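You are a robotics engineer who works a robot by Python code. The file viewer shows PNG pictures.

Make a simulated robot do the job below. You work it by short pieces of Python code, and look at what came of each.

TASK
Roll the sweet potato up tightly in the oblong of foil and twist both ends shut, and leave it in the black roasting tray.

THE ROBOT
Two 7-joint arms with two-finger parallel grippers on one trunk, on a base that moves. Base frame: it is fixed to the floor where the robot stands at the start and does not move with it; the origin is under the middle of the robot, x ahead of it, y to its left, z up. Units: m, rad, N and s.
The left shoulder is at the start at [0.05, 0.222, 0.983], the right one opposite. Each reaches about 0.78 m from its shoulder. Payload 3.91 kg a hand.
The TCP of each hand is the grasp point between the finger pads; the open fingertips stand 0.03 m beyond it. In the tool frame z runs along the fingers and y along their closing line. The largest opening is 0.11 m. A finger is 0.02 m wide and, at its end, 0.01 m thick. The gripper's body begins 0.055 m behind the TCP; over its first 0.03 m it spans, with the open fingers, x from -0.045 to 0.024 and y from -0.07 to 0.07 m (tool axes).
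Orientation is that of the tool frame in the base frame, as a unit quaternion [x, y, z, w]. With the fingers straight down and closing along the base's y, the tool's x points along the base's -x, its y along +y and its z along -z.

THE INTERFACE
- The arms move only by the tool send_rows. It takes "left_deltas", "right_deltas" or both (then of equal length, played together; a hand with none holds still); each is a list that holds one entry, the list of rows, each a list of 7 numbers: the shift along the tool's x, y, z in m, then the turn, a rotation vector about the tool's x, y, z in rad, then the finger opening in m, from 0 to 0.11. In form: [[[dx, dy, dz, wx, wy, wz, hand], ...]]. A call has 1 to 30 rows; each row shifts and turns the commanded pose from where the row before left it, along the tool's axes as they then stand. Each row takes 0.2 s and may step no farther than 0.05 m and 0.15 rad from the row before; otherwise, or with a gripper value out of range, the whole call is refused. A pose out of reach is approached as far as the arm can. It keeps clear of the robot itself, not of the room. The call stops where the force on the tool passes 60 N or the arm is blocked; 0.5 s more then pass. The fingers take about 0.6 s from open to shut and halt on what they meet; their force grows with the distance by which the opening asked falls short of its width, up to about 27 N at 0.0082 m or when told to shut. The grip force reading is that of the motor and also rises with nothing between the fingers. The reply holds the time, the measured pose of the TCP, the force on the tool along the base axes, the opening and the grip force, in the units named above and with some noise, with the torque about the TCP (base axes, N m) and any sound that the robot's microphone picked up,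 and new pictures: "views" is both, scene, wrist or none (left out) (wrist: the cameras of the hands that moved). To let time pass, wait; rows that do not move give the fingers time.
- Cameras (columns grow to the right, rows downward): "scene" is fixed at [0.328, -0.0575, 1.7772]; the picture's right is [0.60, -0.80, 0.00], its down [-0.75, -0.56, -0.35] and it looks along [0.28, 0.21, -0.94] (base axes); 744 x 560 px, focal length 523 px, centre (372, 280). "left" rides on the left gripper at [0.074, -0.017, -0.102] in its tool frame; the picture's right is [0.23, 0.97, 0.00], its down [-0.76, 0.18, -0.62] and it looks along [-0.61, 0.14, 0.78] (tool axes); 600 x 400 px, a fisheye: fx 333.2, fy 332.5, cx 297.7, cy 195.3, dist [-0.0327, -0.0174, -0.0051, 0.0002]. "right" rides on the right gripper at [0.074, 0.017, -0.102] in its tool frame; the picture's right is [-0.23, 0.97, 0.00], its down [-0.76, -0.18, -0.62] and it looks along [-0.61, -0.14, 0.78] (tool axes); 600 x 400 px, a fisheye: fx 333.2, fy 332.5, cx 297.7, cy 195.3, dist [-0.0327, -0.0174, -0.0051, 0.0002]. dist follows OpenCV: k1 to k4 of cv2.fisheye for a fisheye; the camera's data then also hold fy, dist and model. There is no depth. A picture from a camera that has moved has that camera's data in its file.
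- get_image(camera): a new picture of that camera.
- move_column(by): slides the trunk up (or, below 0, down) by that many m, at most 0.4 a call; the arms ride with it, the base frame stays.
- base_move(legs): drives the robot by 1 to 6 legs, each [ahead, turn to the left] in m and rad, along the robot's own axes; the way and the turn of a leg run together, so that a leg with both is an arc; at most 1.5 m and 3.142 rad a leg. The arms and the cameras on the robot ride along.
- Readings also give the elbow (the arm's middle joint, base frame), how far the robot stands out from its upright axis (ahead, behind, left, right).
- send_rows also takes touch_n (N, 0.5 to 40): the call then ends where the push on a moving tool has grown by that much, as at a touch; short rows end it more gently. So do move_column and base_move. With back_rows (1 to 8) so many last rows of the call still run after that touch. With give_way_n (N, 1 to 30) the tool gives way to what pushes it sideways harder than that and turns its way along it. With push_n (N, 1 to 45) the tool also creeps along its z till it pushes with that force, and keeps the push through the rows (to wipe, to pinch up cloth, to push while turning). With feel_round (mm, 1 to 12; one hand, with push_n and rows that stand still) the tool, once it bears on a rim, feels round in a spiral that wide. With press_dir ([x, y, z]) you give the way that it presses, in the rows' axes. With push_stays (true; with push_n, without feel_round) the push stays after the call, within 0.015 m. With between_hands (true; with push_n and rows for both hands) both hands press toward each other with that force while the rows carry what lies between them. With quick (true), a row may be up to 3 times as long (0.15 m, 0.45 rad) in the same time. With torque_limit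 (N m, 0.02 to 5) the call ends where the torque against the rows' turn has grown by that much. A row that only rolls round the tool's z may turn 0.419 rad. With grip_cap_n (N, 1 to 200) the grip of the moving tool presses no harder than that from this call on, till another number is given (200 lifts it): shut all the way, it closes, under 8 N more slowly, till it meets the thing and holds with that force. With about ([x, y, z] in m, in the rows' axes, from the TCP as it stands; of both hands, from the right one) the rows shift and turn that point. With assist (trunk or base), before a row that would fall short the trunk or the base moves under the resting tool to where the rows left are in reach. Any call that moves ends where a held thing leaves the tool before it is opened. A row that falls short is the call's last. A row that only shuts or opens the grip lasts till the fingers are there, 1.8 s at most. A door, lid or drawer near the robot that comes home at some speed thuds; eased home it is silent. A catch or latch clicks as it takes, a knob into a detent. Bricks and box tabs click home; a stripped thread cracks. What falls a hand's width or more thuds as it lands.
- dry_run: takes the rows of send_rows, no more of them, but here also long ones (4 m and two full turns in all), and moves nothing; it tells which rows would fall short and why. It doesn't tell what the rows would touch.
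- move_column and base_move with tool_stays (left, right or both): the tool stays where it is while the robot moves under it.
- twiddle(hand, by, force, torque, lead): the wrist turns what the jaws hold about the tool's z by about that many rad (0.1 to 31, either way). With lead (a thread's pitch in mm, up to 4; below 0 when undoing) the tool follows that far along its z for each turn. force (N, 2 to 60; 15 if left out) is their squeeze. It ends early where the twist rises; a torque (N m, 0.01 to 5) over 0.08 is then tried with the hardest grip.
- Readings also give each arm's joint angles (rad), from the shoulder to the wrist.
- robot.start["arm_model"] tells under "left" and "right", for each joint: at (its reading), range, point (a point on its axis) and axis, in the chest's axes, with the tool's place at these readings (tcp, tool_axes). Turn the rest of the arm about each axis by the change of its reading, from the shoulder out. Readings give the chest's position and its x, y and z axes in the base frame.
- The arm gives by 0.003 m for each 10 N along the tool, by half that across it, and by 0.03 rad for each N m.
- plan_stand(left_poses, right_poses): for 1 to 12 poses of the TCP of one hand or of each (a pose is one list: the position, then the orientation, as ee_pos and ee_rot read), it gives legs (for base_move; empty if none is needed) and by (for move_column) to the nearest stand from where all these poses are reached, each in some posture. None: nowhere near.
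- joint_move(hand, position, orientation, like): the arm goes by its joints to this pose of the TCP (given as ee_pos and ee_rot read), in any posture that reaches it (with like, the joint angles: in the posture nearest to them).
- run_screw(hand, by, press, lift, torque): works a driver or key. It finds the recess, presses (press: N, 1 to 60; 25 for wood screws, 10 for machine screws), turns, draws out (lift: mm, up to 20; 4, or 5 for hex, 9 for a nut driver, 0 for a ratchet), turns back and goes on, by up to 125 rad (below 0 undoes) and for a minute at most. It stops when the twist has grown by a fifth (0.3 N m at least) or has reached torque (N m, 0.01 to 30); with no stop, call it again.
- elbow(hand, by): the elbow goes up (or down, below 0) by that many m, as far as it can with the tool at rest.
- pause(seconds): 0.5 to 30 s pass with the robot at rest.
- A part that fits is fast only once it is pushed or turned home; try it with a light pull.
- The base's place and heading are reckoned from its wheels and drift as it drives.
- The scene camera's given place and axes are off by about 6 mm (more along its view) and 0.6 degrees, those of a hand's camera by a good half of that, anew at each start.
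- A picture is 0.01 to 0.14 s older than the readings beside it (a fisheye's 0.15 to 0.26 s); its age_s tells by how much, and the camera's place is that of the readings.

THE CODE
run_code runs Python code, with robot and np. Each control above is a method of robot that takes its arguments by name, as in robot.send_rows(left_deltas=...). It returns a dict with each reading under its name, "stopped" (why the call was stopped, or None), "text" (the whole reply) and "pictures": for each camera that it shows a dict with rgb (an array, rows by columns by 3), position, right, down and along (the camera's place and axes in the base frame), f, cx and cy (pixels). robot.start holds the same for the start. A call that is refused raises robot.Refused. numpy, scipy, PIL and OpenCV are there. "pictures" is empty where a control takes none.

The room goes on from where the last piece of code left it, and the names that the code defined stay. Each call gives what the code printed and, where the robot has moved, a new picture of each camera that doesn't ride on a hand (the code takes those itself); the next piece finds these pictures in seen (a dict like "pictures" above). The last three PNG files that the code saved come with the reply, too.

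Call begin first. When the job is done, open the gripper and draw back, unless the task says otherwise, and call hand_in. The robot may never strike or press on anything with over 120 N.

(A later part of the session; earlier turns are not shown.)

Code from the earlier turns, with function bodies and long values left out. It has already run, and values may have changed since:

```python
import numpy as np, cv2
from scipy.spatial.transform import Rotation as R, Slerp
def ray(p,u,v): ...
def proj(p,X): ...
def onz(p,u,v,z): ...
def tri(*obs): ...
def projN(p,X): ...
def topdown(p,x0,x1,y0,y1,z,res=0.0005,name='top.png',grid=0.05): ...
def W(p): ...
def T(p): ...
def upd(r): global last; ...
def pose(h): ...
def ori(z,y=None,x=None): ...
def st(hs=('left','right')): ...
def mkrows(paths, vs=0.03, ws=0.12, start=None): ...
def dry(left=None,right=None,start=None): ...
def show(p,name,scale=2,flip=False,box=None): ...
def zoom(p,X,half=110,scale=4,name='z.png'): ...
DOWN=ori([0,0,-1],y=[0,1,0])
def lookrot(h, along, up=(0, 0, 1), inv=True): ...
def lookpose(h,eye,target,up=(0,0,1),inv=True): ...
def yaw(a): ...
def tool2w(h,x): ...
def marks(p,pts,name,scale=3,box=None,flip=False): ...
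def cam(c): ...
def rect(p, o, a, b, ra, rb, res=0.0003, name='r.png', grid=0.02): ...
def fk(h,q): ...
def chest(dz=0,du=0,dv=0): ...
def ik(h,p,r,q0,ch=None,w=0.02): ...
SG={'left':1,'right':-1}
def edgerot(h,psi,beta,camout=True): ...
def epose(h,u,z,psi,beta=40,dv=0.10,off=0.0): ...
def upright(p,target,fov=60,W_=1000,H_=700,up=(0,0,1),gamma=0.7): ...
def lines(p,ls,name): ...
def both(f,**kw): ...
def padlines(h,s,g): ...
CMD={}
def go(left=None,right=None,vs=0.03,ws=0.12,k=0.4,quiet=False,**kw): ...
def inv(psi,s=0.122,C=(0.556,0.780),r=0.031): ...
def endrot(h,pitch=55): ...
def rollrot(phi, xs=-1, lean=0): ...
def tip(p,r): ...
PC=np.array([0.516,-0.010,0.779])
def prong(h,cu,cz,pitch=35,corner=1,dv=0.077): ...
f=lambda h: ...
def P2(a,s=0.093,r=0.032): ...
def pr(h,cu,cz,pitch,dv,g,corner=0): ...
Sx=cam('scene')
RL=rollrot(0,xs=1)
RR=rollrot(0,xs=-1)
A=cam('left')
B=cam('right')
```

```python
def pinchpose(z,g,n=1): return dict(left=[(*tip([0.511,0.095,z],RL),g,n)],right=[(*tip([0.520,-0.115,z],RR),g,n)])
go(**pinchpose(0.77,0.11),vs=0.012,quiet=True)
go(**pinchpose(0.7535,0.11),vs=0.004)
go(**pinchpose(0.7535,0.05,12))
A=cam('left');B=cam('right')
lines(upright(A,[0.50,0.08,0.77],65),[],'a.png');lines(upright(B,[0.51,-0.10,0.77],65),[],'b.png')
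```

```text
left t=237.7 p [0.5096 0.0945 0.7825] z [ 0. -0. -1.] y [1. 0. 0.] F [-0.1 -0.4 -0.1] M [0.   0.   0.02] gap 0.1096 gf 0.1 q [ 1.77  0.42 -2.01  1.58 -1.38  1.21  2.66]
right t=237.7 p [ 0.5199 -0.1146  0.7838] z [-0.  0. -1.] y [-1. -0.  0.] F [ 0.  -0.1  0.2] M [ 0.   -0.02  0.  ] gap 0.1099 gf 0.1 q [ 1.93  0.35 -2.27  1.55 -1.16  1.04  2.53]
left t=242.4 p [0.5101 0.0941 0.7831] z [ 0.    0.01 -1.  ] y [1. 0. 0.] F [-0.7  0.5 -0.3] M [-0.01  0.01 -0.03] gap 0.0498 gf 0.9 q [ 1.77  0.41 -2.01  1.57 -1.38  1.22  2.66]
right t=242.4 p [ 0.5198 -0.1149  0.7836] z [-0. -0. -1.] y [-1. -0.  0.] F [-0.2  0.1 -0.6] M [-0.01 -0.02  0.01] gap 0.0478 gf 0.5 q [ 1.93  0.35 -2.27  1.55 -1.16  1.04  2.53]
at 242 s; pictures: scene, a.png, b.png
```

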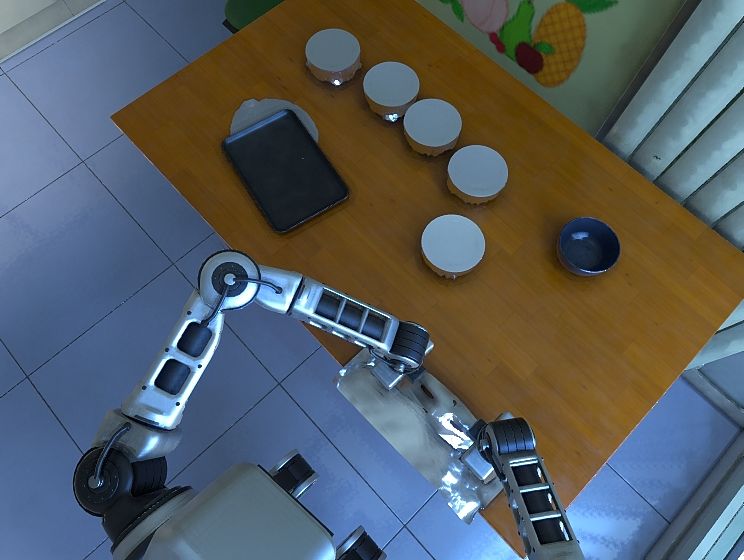

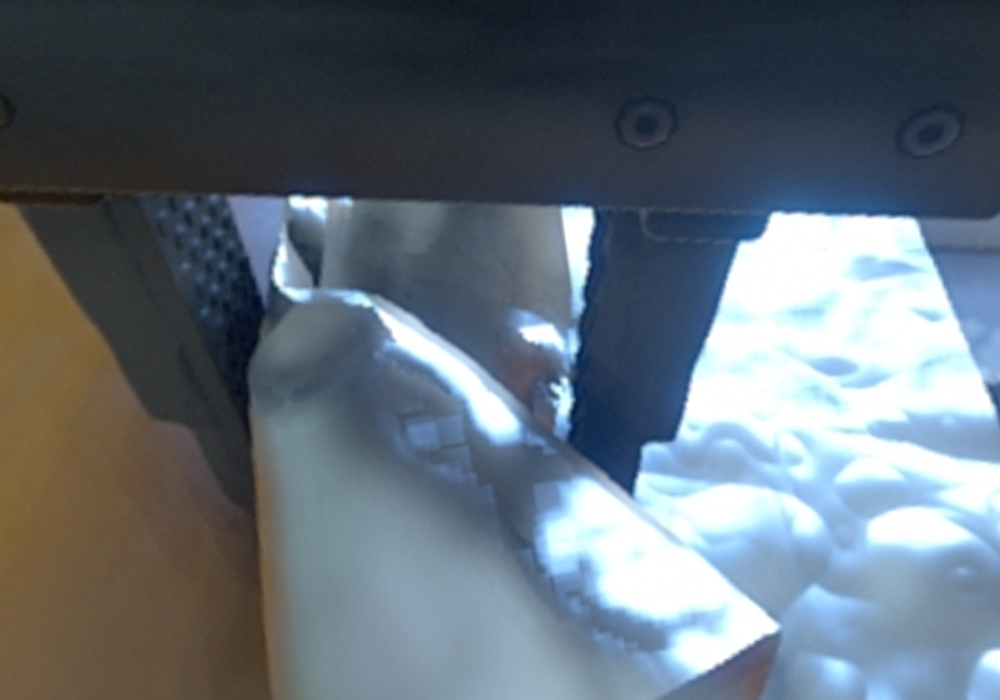

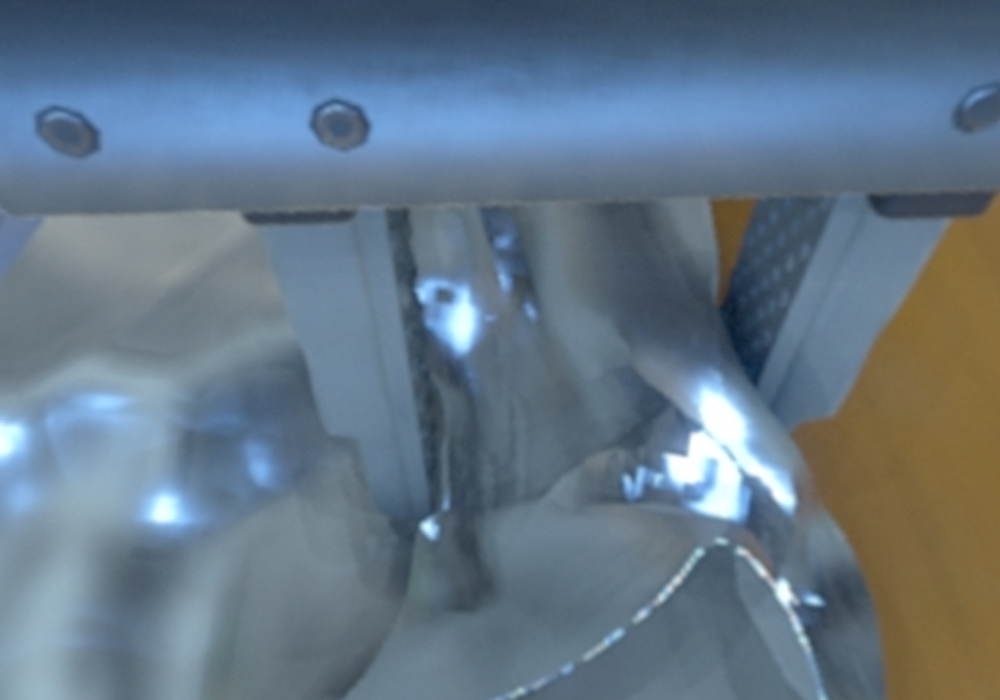

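```python
Sx=cam('scene');zoom(Sx,[0.5,-0.01,0.78],half=110,scale=5,name='a.png')
go(**pinchpose(0.755,0.012,10))
A=cam('left');B=cam('right')
lines(upright(A,[0.50,0.08,0.77],65),[],'b.png');lines(upright(B,[0.51,-0.10,0.77],65),[],'c.png')
```

```text
zoom box (323, 301, 543, 521) scale 5
left t=246.4 p [0.5111 0.0945 0.7848] z [-0.01 -0.   -1.  ] y [ 1.    0.   -0.01] F [ 1.  -0.5  0.2] M [ 0.    0.   -0.01] gap 0.0115 gf 0.2 q [ 1.77  0.42 -2.01  1.57 -1.37  1.22  2.65]
right t=246.4 p [ 0.5208 -0.1144  0.7848] z [-0. -0. -1.] y [-1. -0.  0.] F [-0.5  0.4  0.4] M [-0.02  0.01 -0.01] gap 0.012 gf 0.5 q [ 1.93  0.35 -2.27  1.55 -1.16  1.04  2.53]
at 246 s; pictures: scene, a.png, b.png, c.png
```

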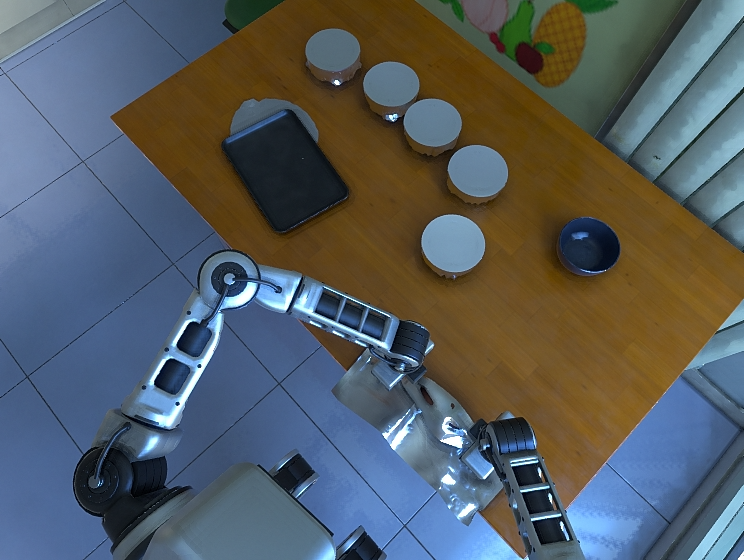

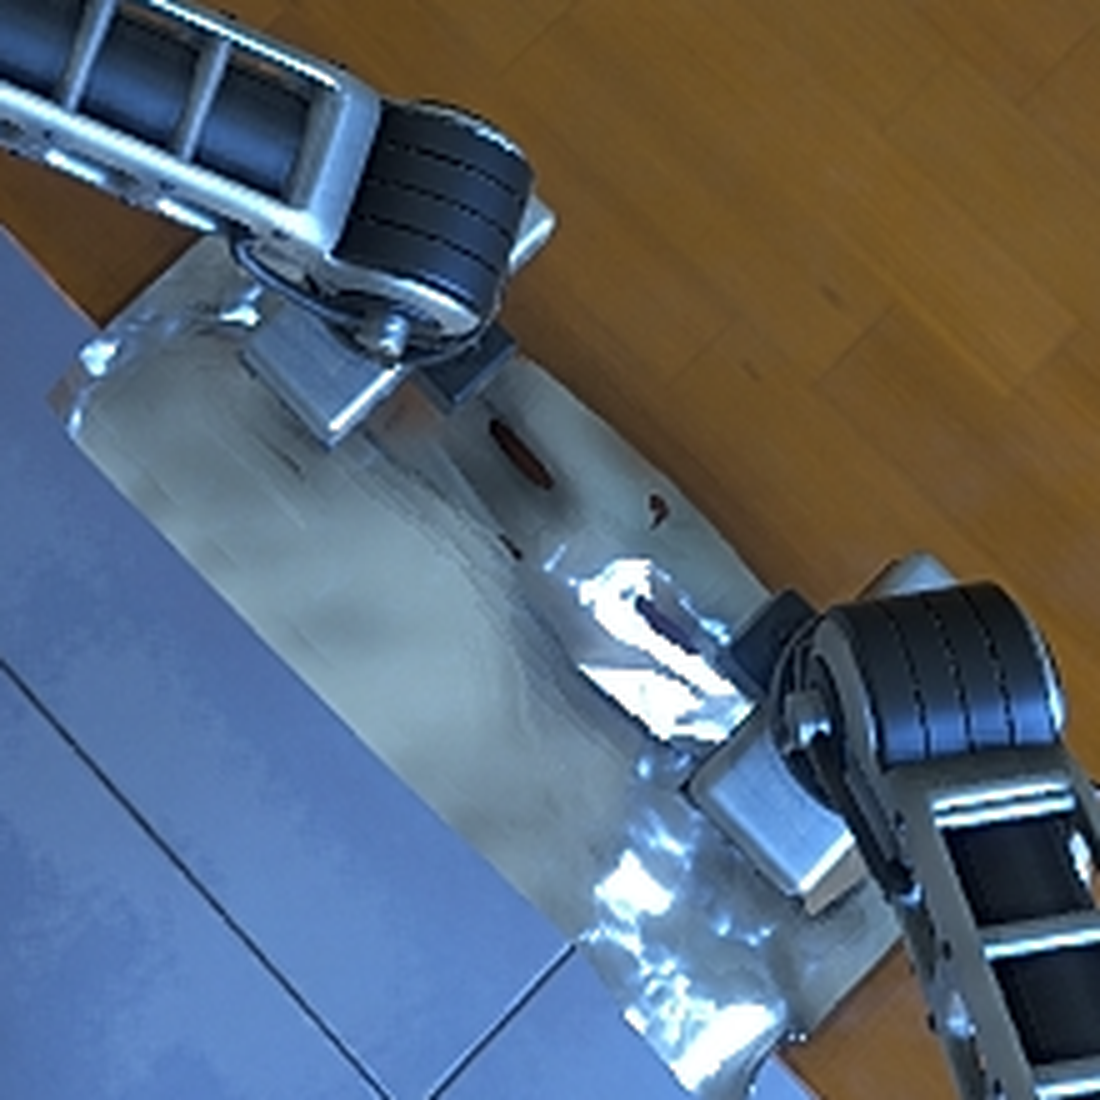

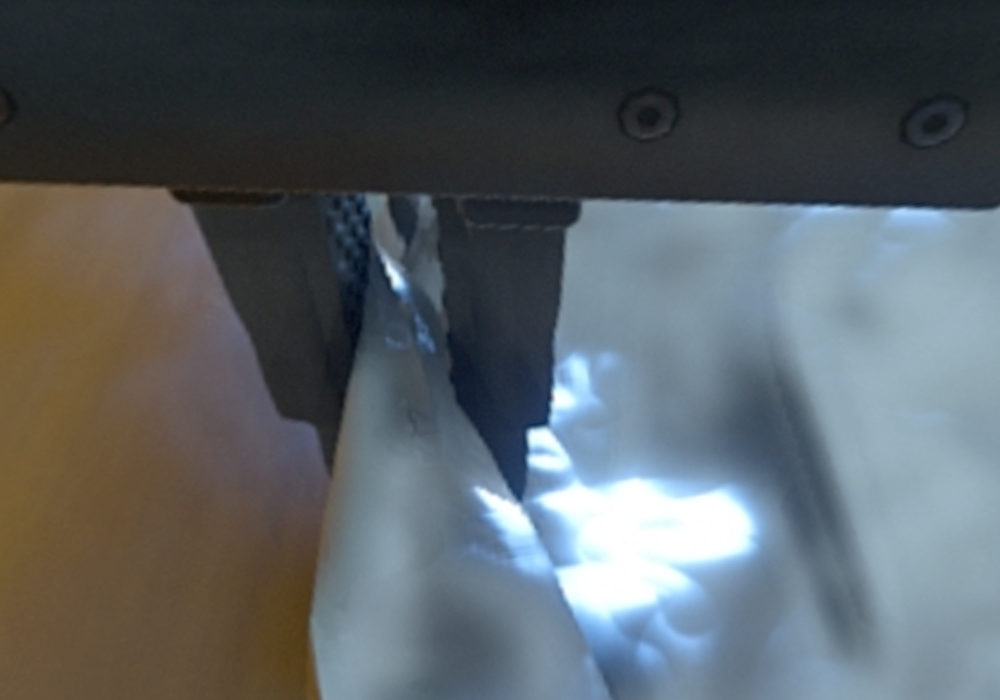

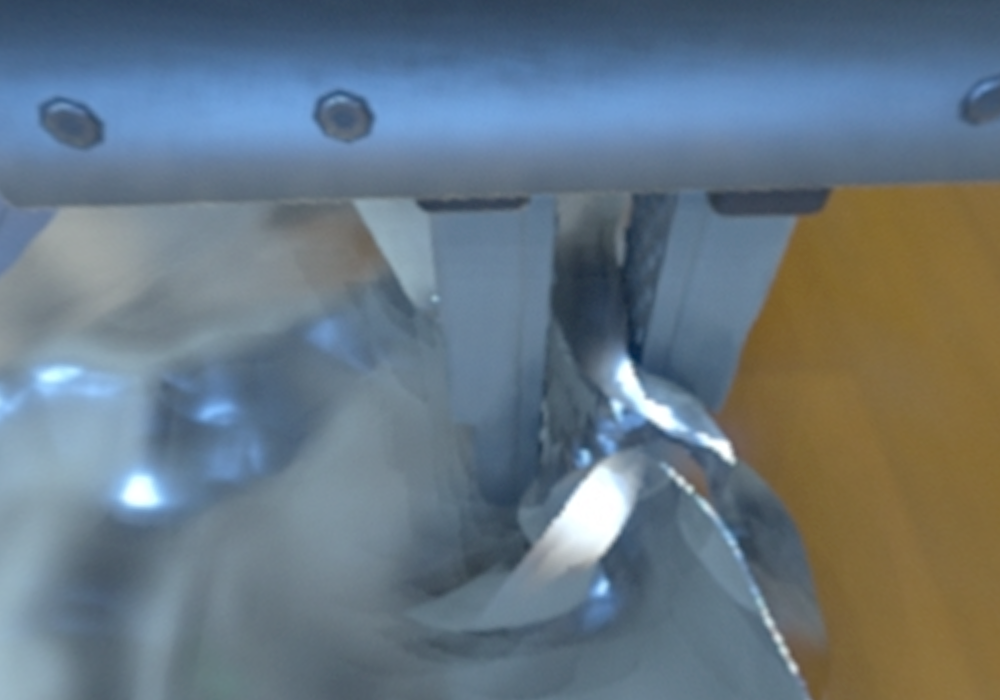

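```python
go(**pinchpose(0.756,0.06,4),quiet=True)
go(**pinchpose(0.86,0.06),vs=0.012,quiet=True)
go(left=(*tip([0.50,0.15,0.87],RL),0.09),right=(*tip([0.50,-0.17,0.87],RR),0.09))
A=cam('left');B=cam('right')
lines(upright(A,[0.49,0.04,0.77],65),[],'a.png');lines(upright(B,[0.50,-0.06,0.77],65),[],'b.png')
Sx=cam('scene');topdown(Sx,0.35,0.65,-0.25,0.22,0.775,res=0.0004,name='c.png')
```

```text
left t=250.9 p [0.4992 0.1495 0.8996] z [ 0.01  0.   -1.  ] y [1.   0.   0.01] F [ 1.2  0.1 -0.5] M [ 0.01 -0.03 -0.04] gap 0.0903 gf 0.2 q [ 1.99  0.62 -1.93  1.69 -1.25  1.43  2.56]
right t=250.9 p [ 0.4977 -0.1715  0.8987] z [ 0.01  0.01 -1.  ] y [-1.   -0.   -0.01] F [ 0.6  0.  -0.5] M [0.02 0.04 0.01] gap 0.0898 gf 0.0 q [ 2.19  0.59 -2.21  1.71 -1.08  1.26  2.44]
at 251 s; pictures: scene, a.png, b.png, c.png
```

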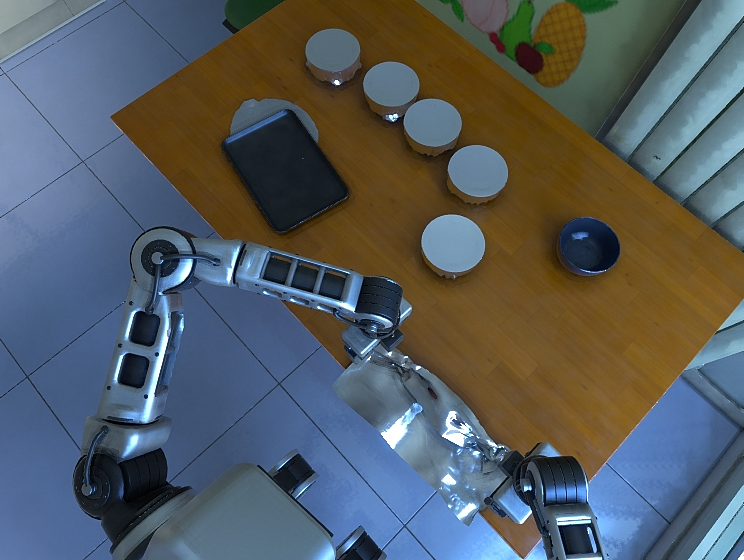

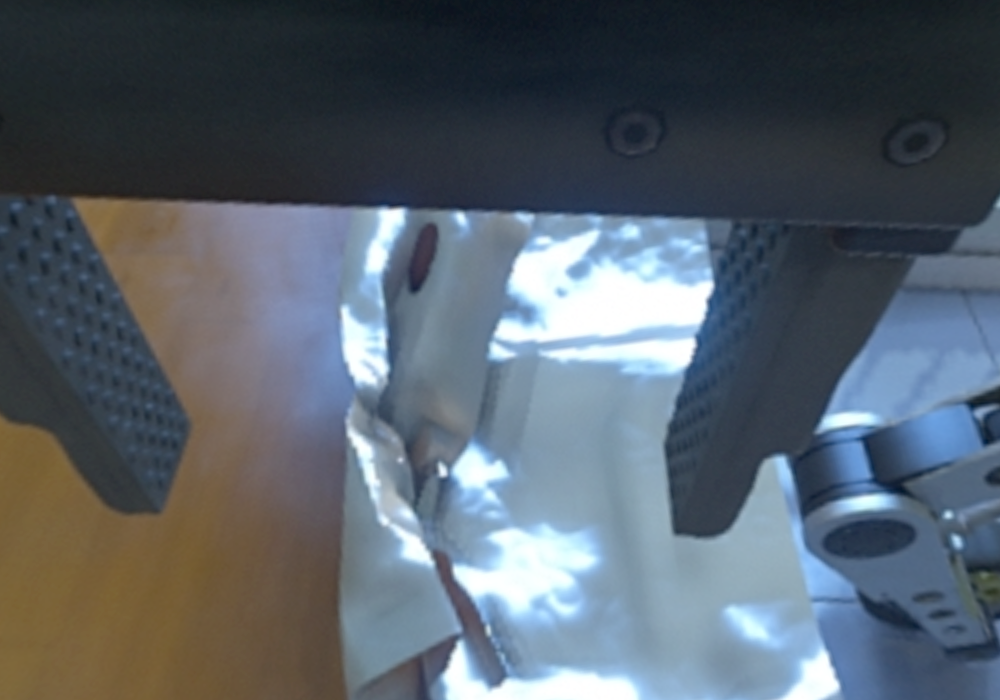

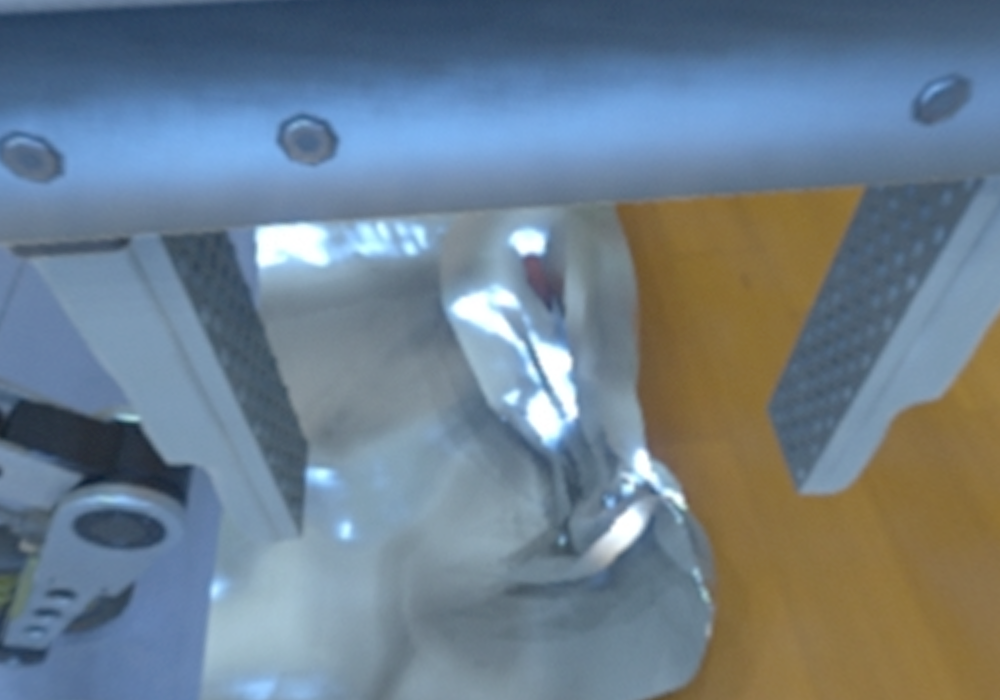

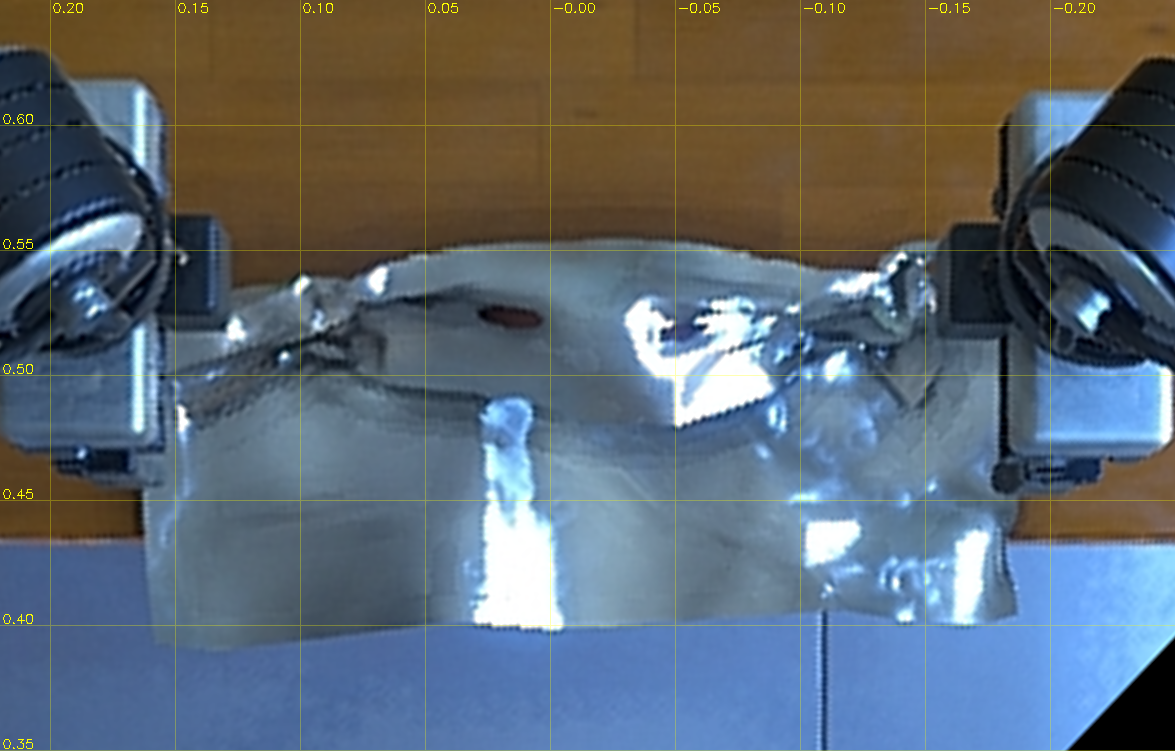

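```python
go(left=[([0.50,0.15,0.92],yaw(225)*DOWN,0.07),([0.46,0.13,0.92],yaw(180)*DOWN,0.07)],right=[([0.50,-0.17,0.92],yaw(135)*DOWN,0.07),([0.46,-0.15,0.92],yaw(180)*DOWN,0.07)],ws=0.15)
r=upd(robot.base_move(legs=[[-0.05,0]]));print(r['robot x, y, heading']);CMD.clear()
SK=yaw(2.0)
both(lambda h:[prong(h,0.36,0.85,60,dv=0.09),prong(h,0.35,0.728,dv=0.079)],vs=0.02,ws=0.08)
both(lambda h:[prong(h,0.423,0.728,dv=0.079)],vs=0.01)
A=cam('left');B=cam('right');show(A,'a.png',1.5);show(B,'b.png',1.5)
Sx=cam('scene');topdown(Sx,0.33,0.62,-0.25,0.22,0.765,res=0.0004,name='c.png')
```

```text
left t=253.8 p [0.46   0.1314 0.9192] z [-0.  0. -1.] y [-0. -1. -0.] F [-0.  -0.4  0. ] M [-0.01 -0.01  0.  ] gap 0.0703 gf 0.1 q [ 1.94  0.64 -1.75  1.82 -1.27  1.55  1.15]
right t=253.8 p [ 0.46   -0.1504  0.9196] z [ 0.01 -0.   -1.  ] y [ 0. -1.  0.] F [-0.3  0.  -0.6] M [ 0.01  0.03 -0.01] gap 0.0693 gf 0.1 q [ 2.13  0.65 -1.98  1.84 -1.18  1.41  1.06]
[-0.0118, 0.0068, -0.166]
['right hand out of reach, approached as far as the arm can: row 10 (row 10: joint 4 at its end (1 is at the shoulder); short by 0.02 m and 0.07 rad)']
left t=257.3 p [0.3248 0.0706 0.8116] z [ 0.65  0.02 -0.76] y [ 0.03 -1.    0.  ] F [-0.3  0.5  0.9] M [-0.04 -0.01 -0.03] gap 0.0703 gf 0.0 q [ 1.81  0.3  -2.08  2.46 -2.34  1.58  2.31]
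right t=257.3 p [ 0.337  -0.1001  0.8318] z [ 0.6   0.02 -0.8 ] y [ 0.03 -1.    0.  ] F [ 0.8 -0.3  0.5] M [-0.03  0.    0.  ] gap 0.0693 gf 0.1 q [ 2.03  0.46 -2.17  2.51 -2.25  1.32  2.16]
left t=260.2 p [0.3906 0.0645 0.7382] z [ 0.81  0.03 -0.58] y [ 0.04 -1.   -0.  ] F [1.  0.3 0.1] M [-0.04  0.    0.01] gap 0.0703 gf 0.0 q [ 1.63  0.17 -2.34  2.16 -2.75  1.58  2.41]
right t=260.2 p [ 0.3948 -0.0937  0.7376] z [ 0.82  0.04 -0.57] y [ 0.04 -1.   -0.  ] F [ 0.2  0.3 -0.7] M [-0.03  0.01  0.01] gap 0.0693 gf 0.0 q [ 1.75  0.2  -2.52  2.23 -2.87  1.46  2.51]
at 260 s; pictures: scene, a.png, b.png, c.png
```

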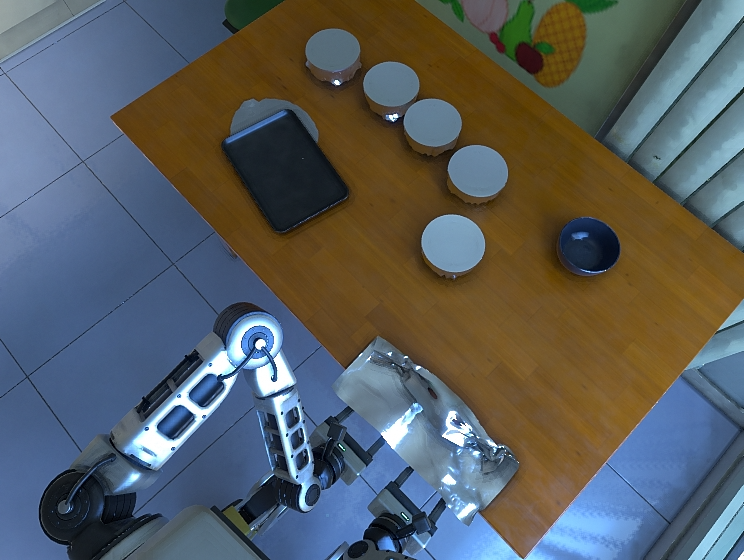

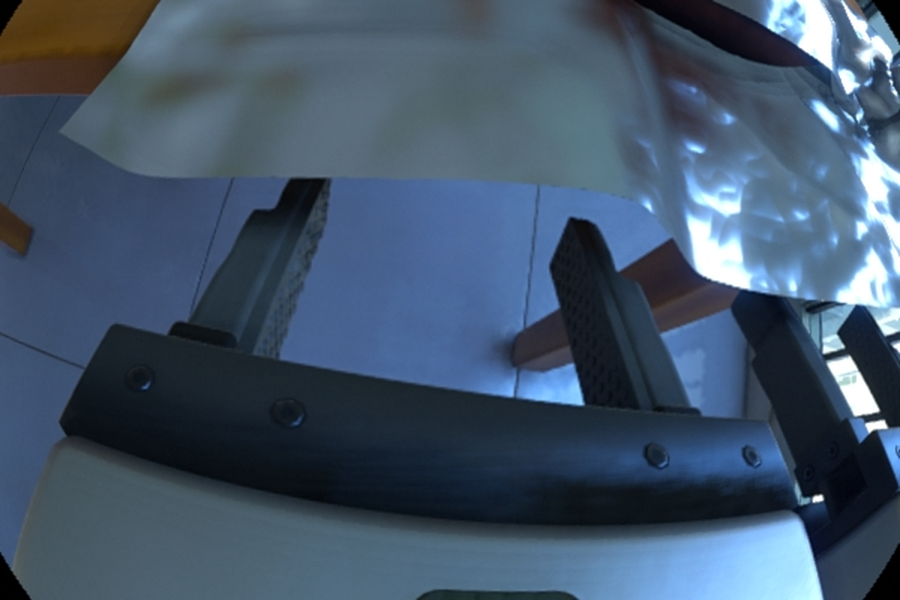

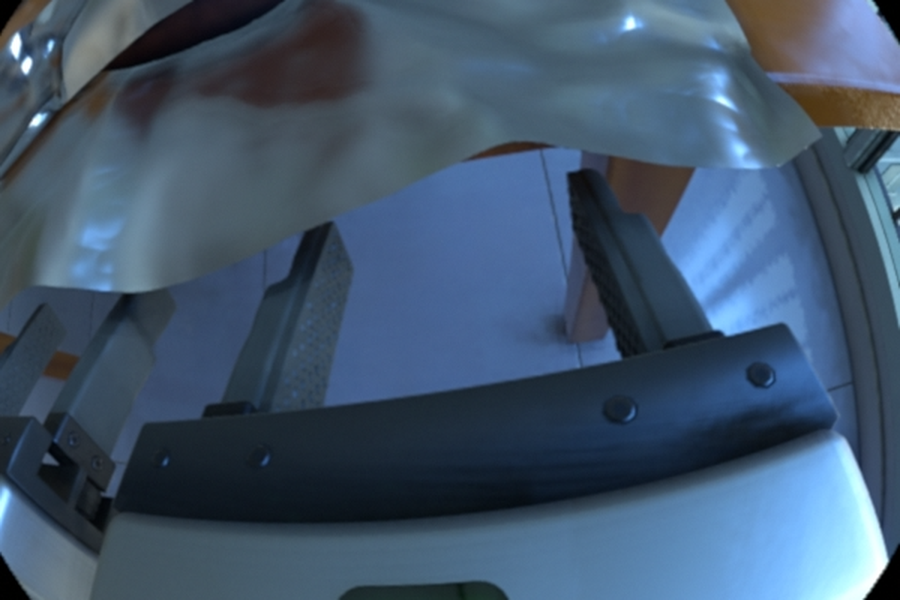

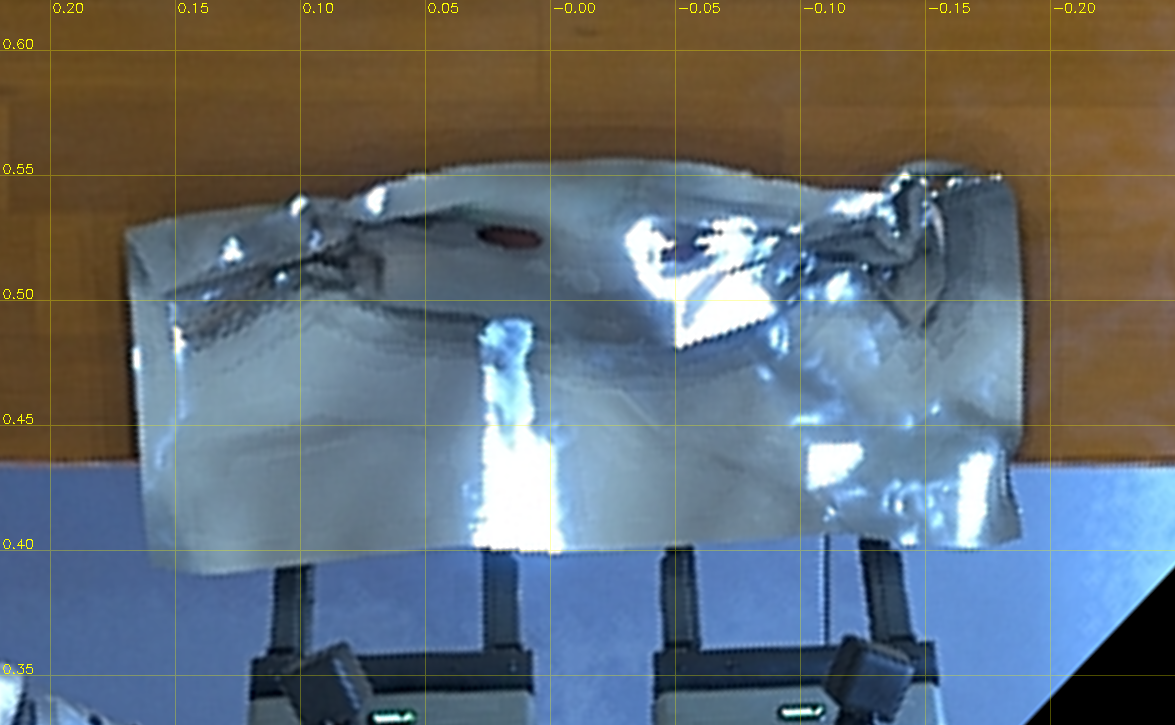

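```python
both(lambda h:[prong(h,0.423,0.750,dv=0.079)]+[prong(h,*P2(a),dv=0.079) for a in (12,25,40,55,70)],vs=0.005)
A=cam('left');B=cam('right');show(A,'a.png',1.5);show(B,'b.png',1.5)
Sx=cam('scene');topdown(Sx,0.38,0.62,-0.25,0.22,0.78,res=0.0004,name='c.png')
```

```text
left t=265.5 p [0.4352 0.0635 0.8267] z [ 0.82  0.03 -0.58] y [ 0.04 -1.   -0.  ] F [-0.5  0.5 -1.3] M [-0.01  0.03 -0.02] gap 0.0703 gf 0.0 q [ 1.87  0.3  -2.18  2.2  -2.54  1.45  2.2 ]
right t=265.5 p [ 0.4405 -0.0928  0.8286] z [ 0.82  0.03 -0.57] y [ 0.04 -1.    0.  ] F [ 0.1 -0.2 -0.7] M [-0.01 -0.01  0.02] gap 0.0693 gf 0.0 q [ 1.97  0.39 -2.32  2.26 -2.64  1.29  2.21]
at 266 s; pictures: scene, a.png, b.png, c.png
```

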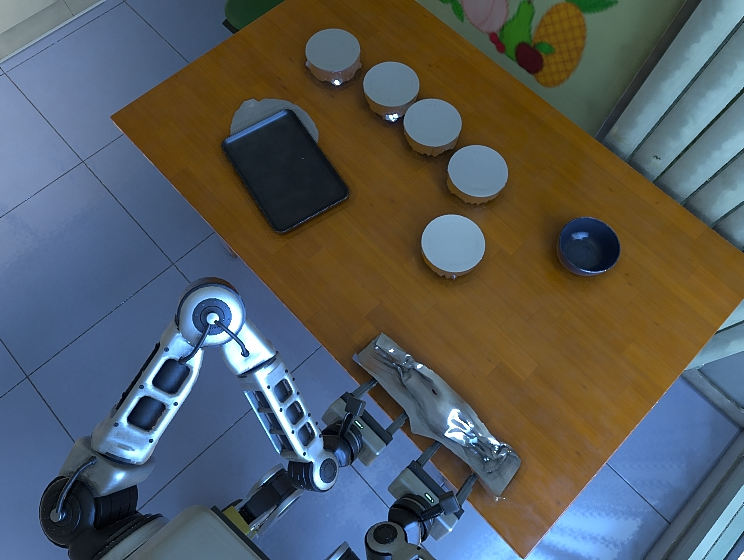

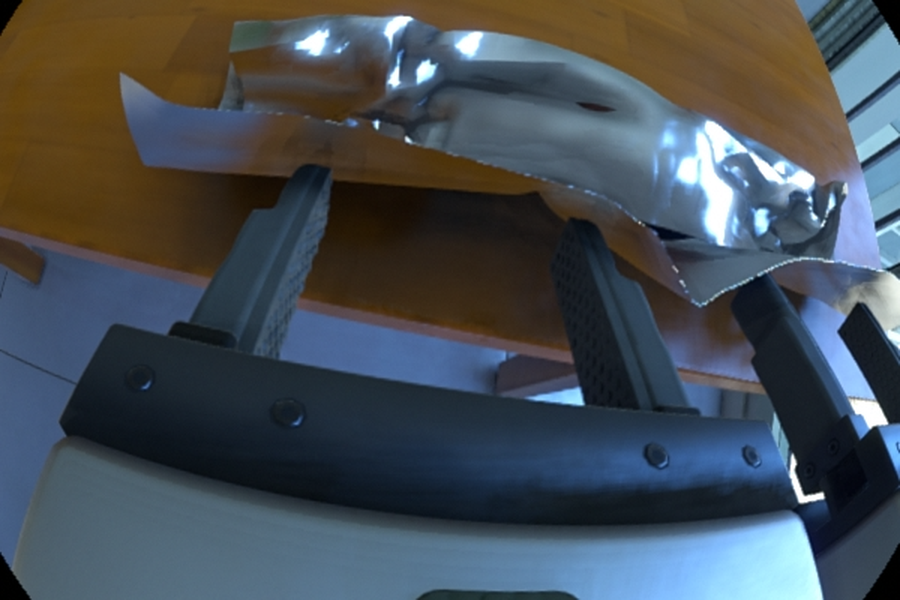

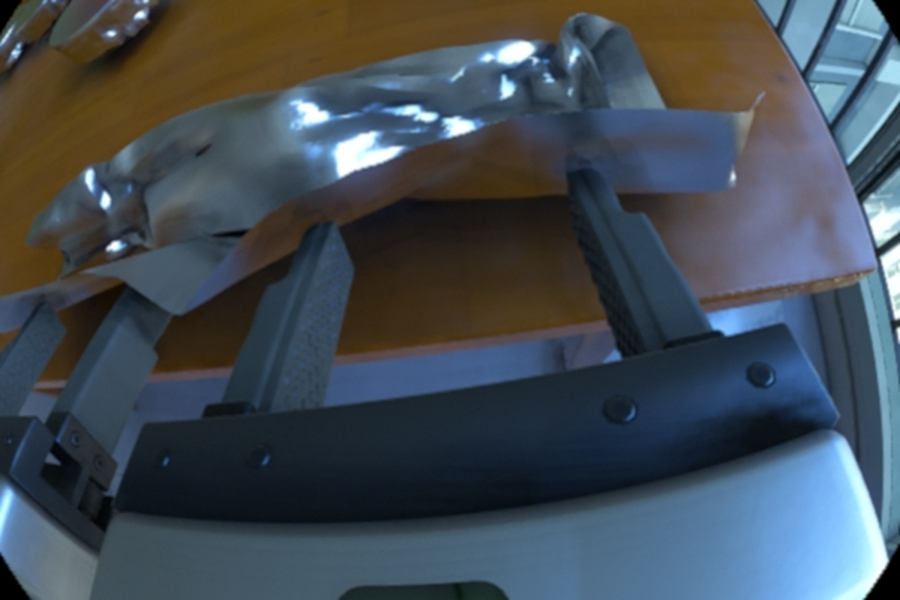

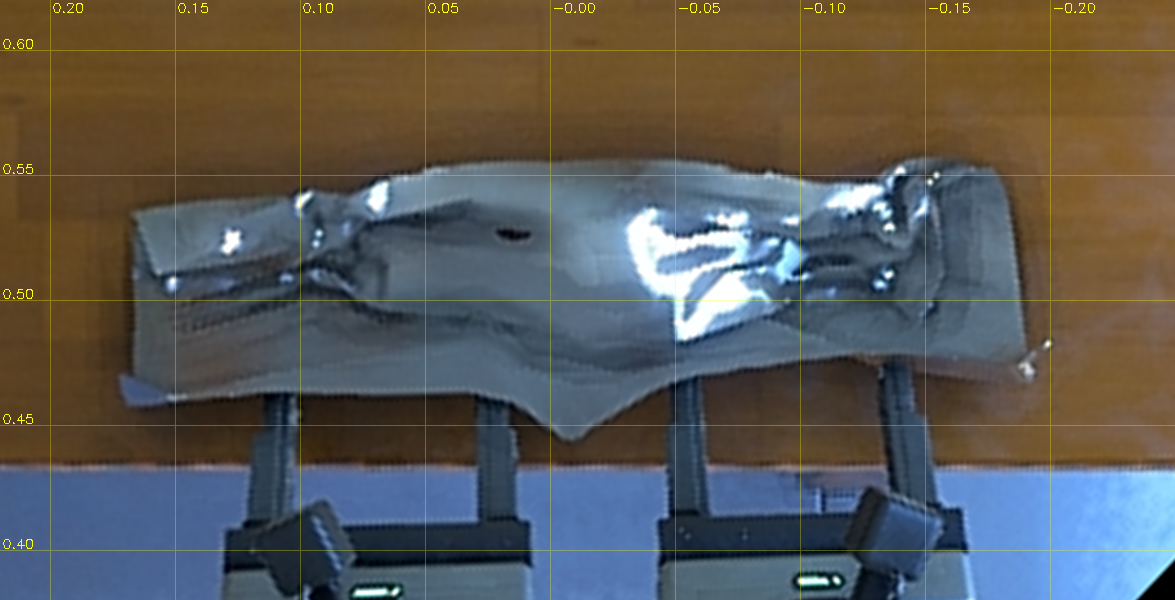

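```python
both(lambda h:[pr(h,*P2(85),37,0.080,0.07,1),pr(h,*P2(100),42,0.081,0.07,1),pr(h,*P2(115),48,0.082,0.07,1),pr(h,*P2(130,s=0.096,r=0.033),54,0.083,0.07,1)],vs=0.004,ws=0.04)
A=cam('left');B=cam('right');show(A,'a.png',1.5);show(B,'b.png',1.5)
Sx=cam('scene');topdown(Sx,0.38,0.62,-0.25,0.22,0.79,res=0.0004,name='c.png')
```

```text
left t=268.7 p [0.4758 0.0696 0.8352] z [ 0.59  0.02 -0.81] y [ 0.03 -1.   -0.  ] F [ 0.5  0.8 -0.3] M [-0.03  0.   -0.03] gap 0.0703 gf 0.1 q [ 1.94  0.39 -2.1   1.95 -2.07  1.13  1.78]
right t=268.7 p [ 0.4833 -0.094   0.835 ] z [ 0.59  0.02 -0.81] y [ 0.03 -1.   -0.01] F [ 0.1 -0.1 -0.1] M [-0.02  0.01  0.04] gap 0.0694 gf 0.0 q [ 2.01  0.45 -2.2   1.98 -2.08  1.    1.71]
at 269 s; pictures: scene, a.png, b.png, c.png
```

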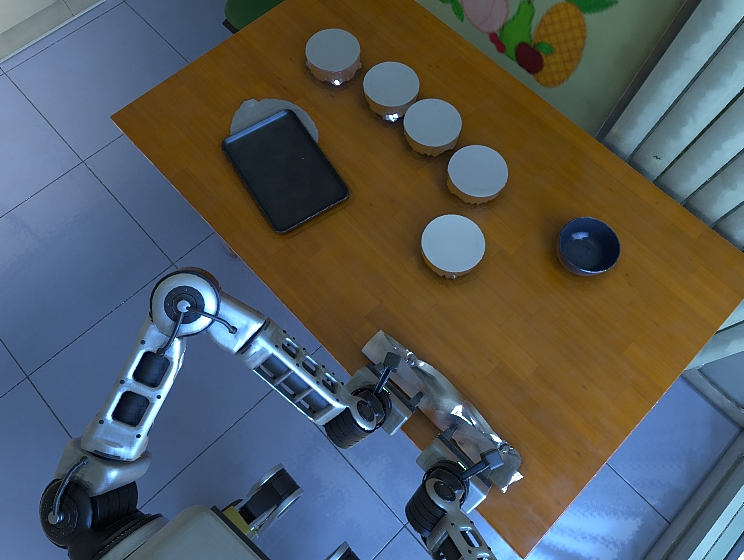

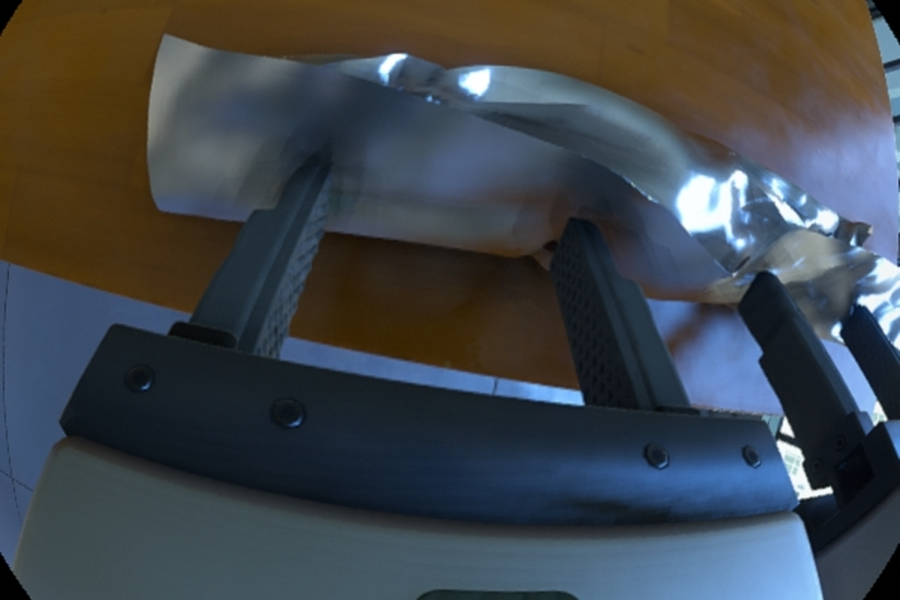

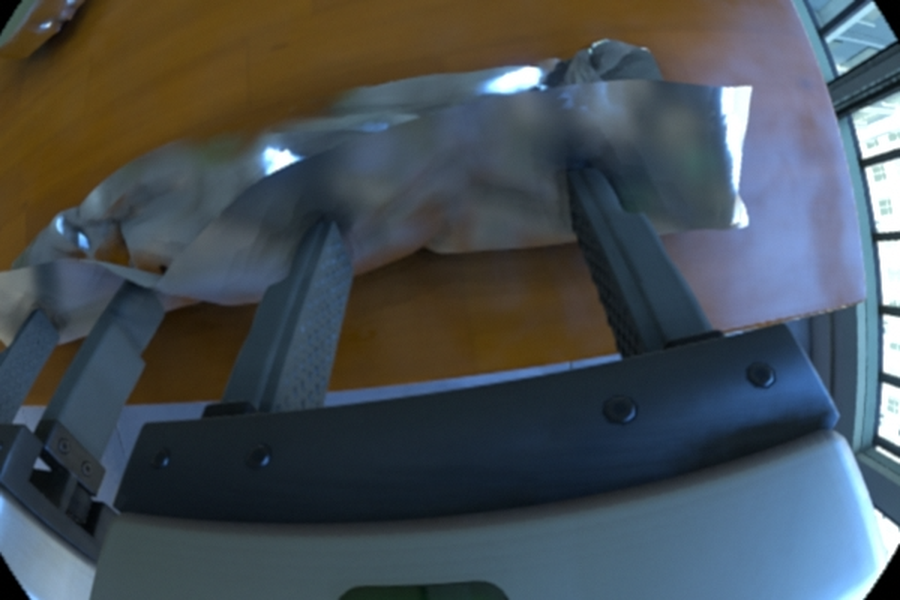

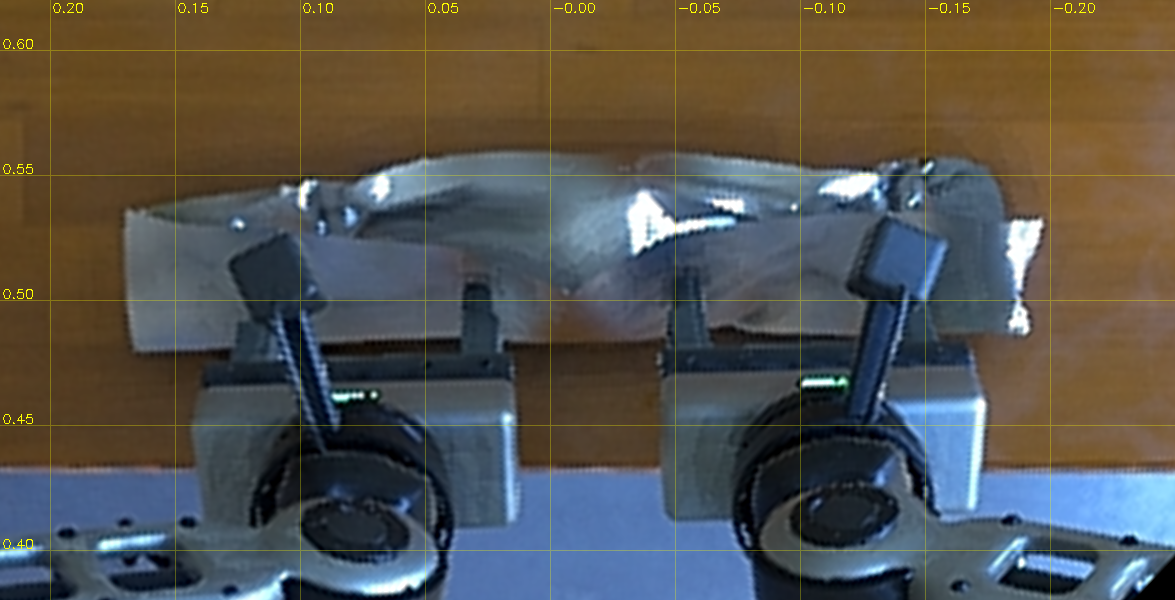

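```python
def pr2(h,cu,cz,pitch,tilt,yw=0,dvi=0.043,g=0.07):
    # inner fingertip centre at (cu, dvi, cz); tilt>0 lowers the outer finger; yw>0 brings it forward
    s=SG[h];a=np.radians(pitch)
    r=SK*yaw(-s*yw)*R.from_euler('x',-s*tilt,degrees=True)*ori([np.cos(a),0,-np.sin(a)],x=[np.sin(a),0,np.cos(a)]);m=r.as_matrix()
    P=PC+SK.apply([cu-PC[0],s*dvi,cz-PC[2]]);out=m[:,1]*np.sign(m[1,1]*s)
    return P+out*(g/2+0.005)-0.03*m[:,2],r,g
both(lambda h:[pr2(h,0.508,0.813,65,2),pr2(h,0.519,0.812,77,8,3),pr2(h,0.524,0.809,84,18,7)],vs=0.003,ws=0.03)
A=cam('left');B=cam('right');show(A,'a.png',1.5);show(B,'b.png',1.5)
Sx=cam('scene');topdown(Sx,0.38,0.62,-0.25,0.22,0.79,res=0.0004,name='c.png')
```

```text
left t=274.0 p [0.5246 0.0791 0.8258] z [ 0.07 -0.32 -0.95] y [-0.09 -0.95  0.31] F [-0.9 -0.6  0.1] M [-0.02 -0.02 -0.04] gap 0.0703 gf 0.0 q [ 1.7   0.49 -1.83  1.38 -1.26  1.1   0.75]
right t=274.0 p [ 0.5295 -0.0988  0.8249] z [ 0.05  0.32 -0.95] y [ 0.15 -0.94 -0.31] F [ 0.2  0.1 -0.3] M [ 0.   -0.02 -0.03] gap 0.0693 gf 0.0 q [ 1.75  0.49 -1.92  1.35 -1.14  1.08  0.59]
at 274 s; pictures: scene, a.png, b.png, c.png
```

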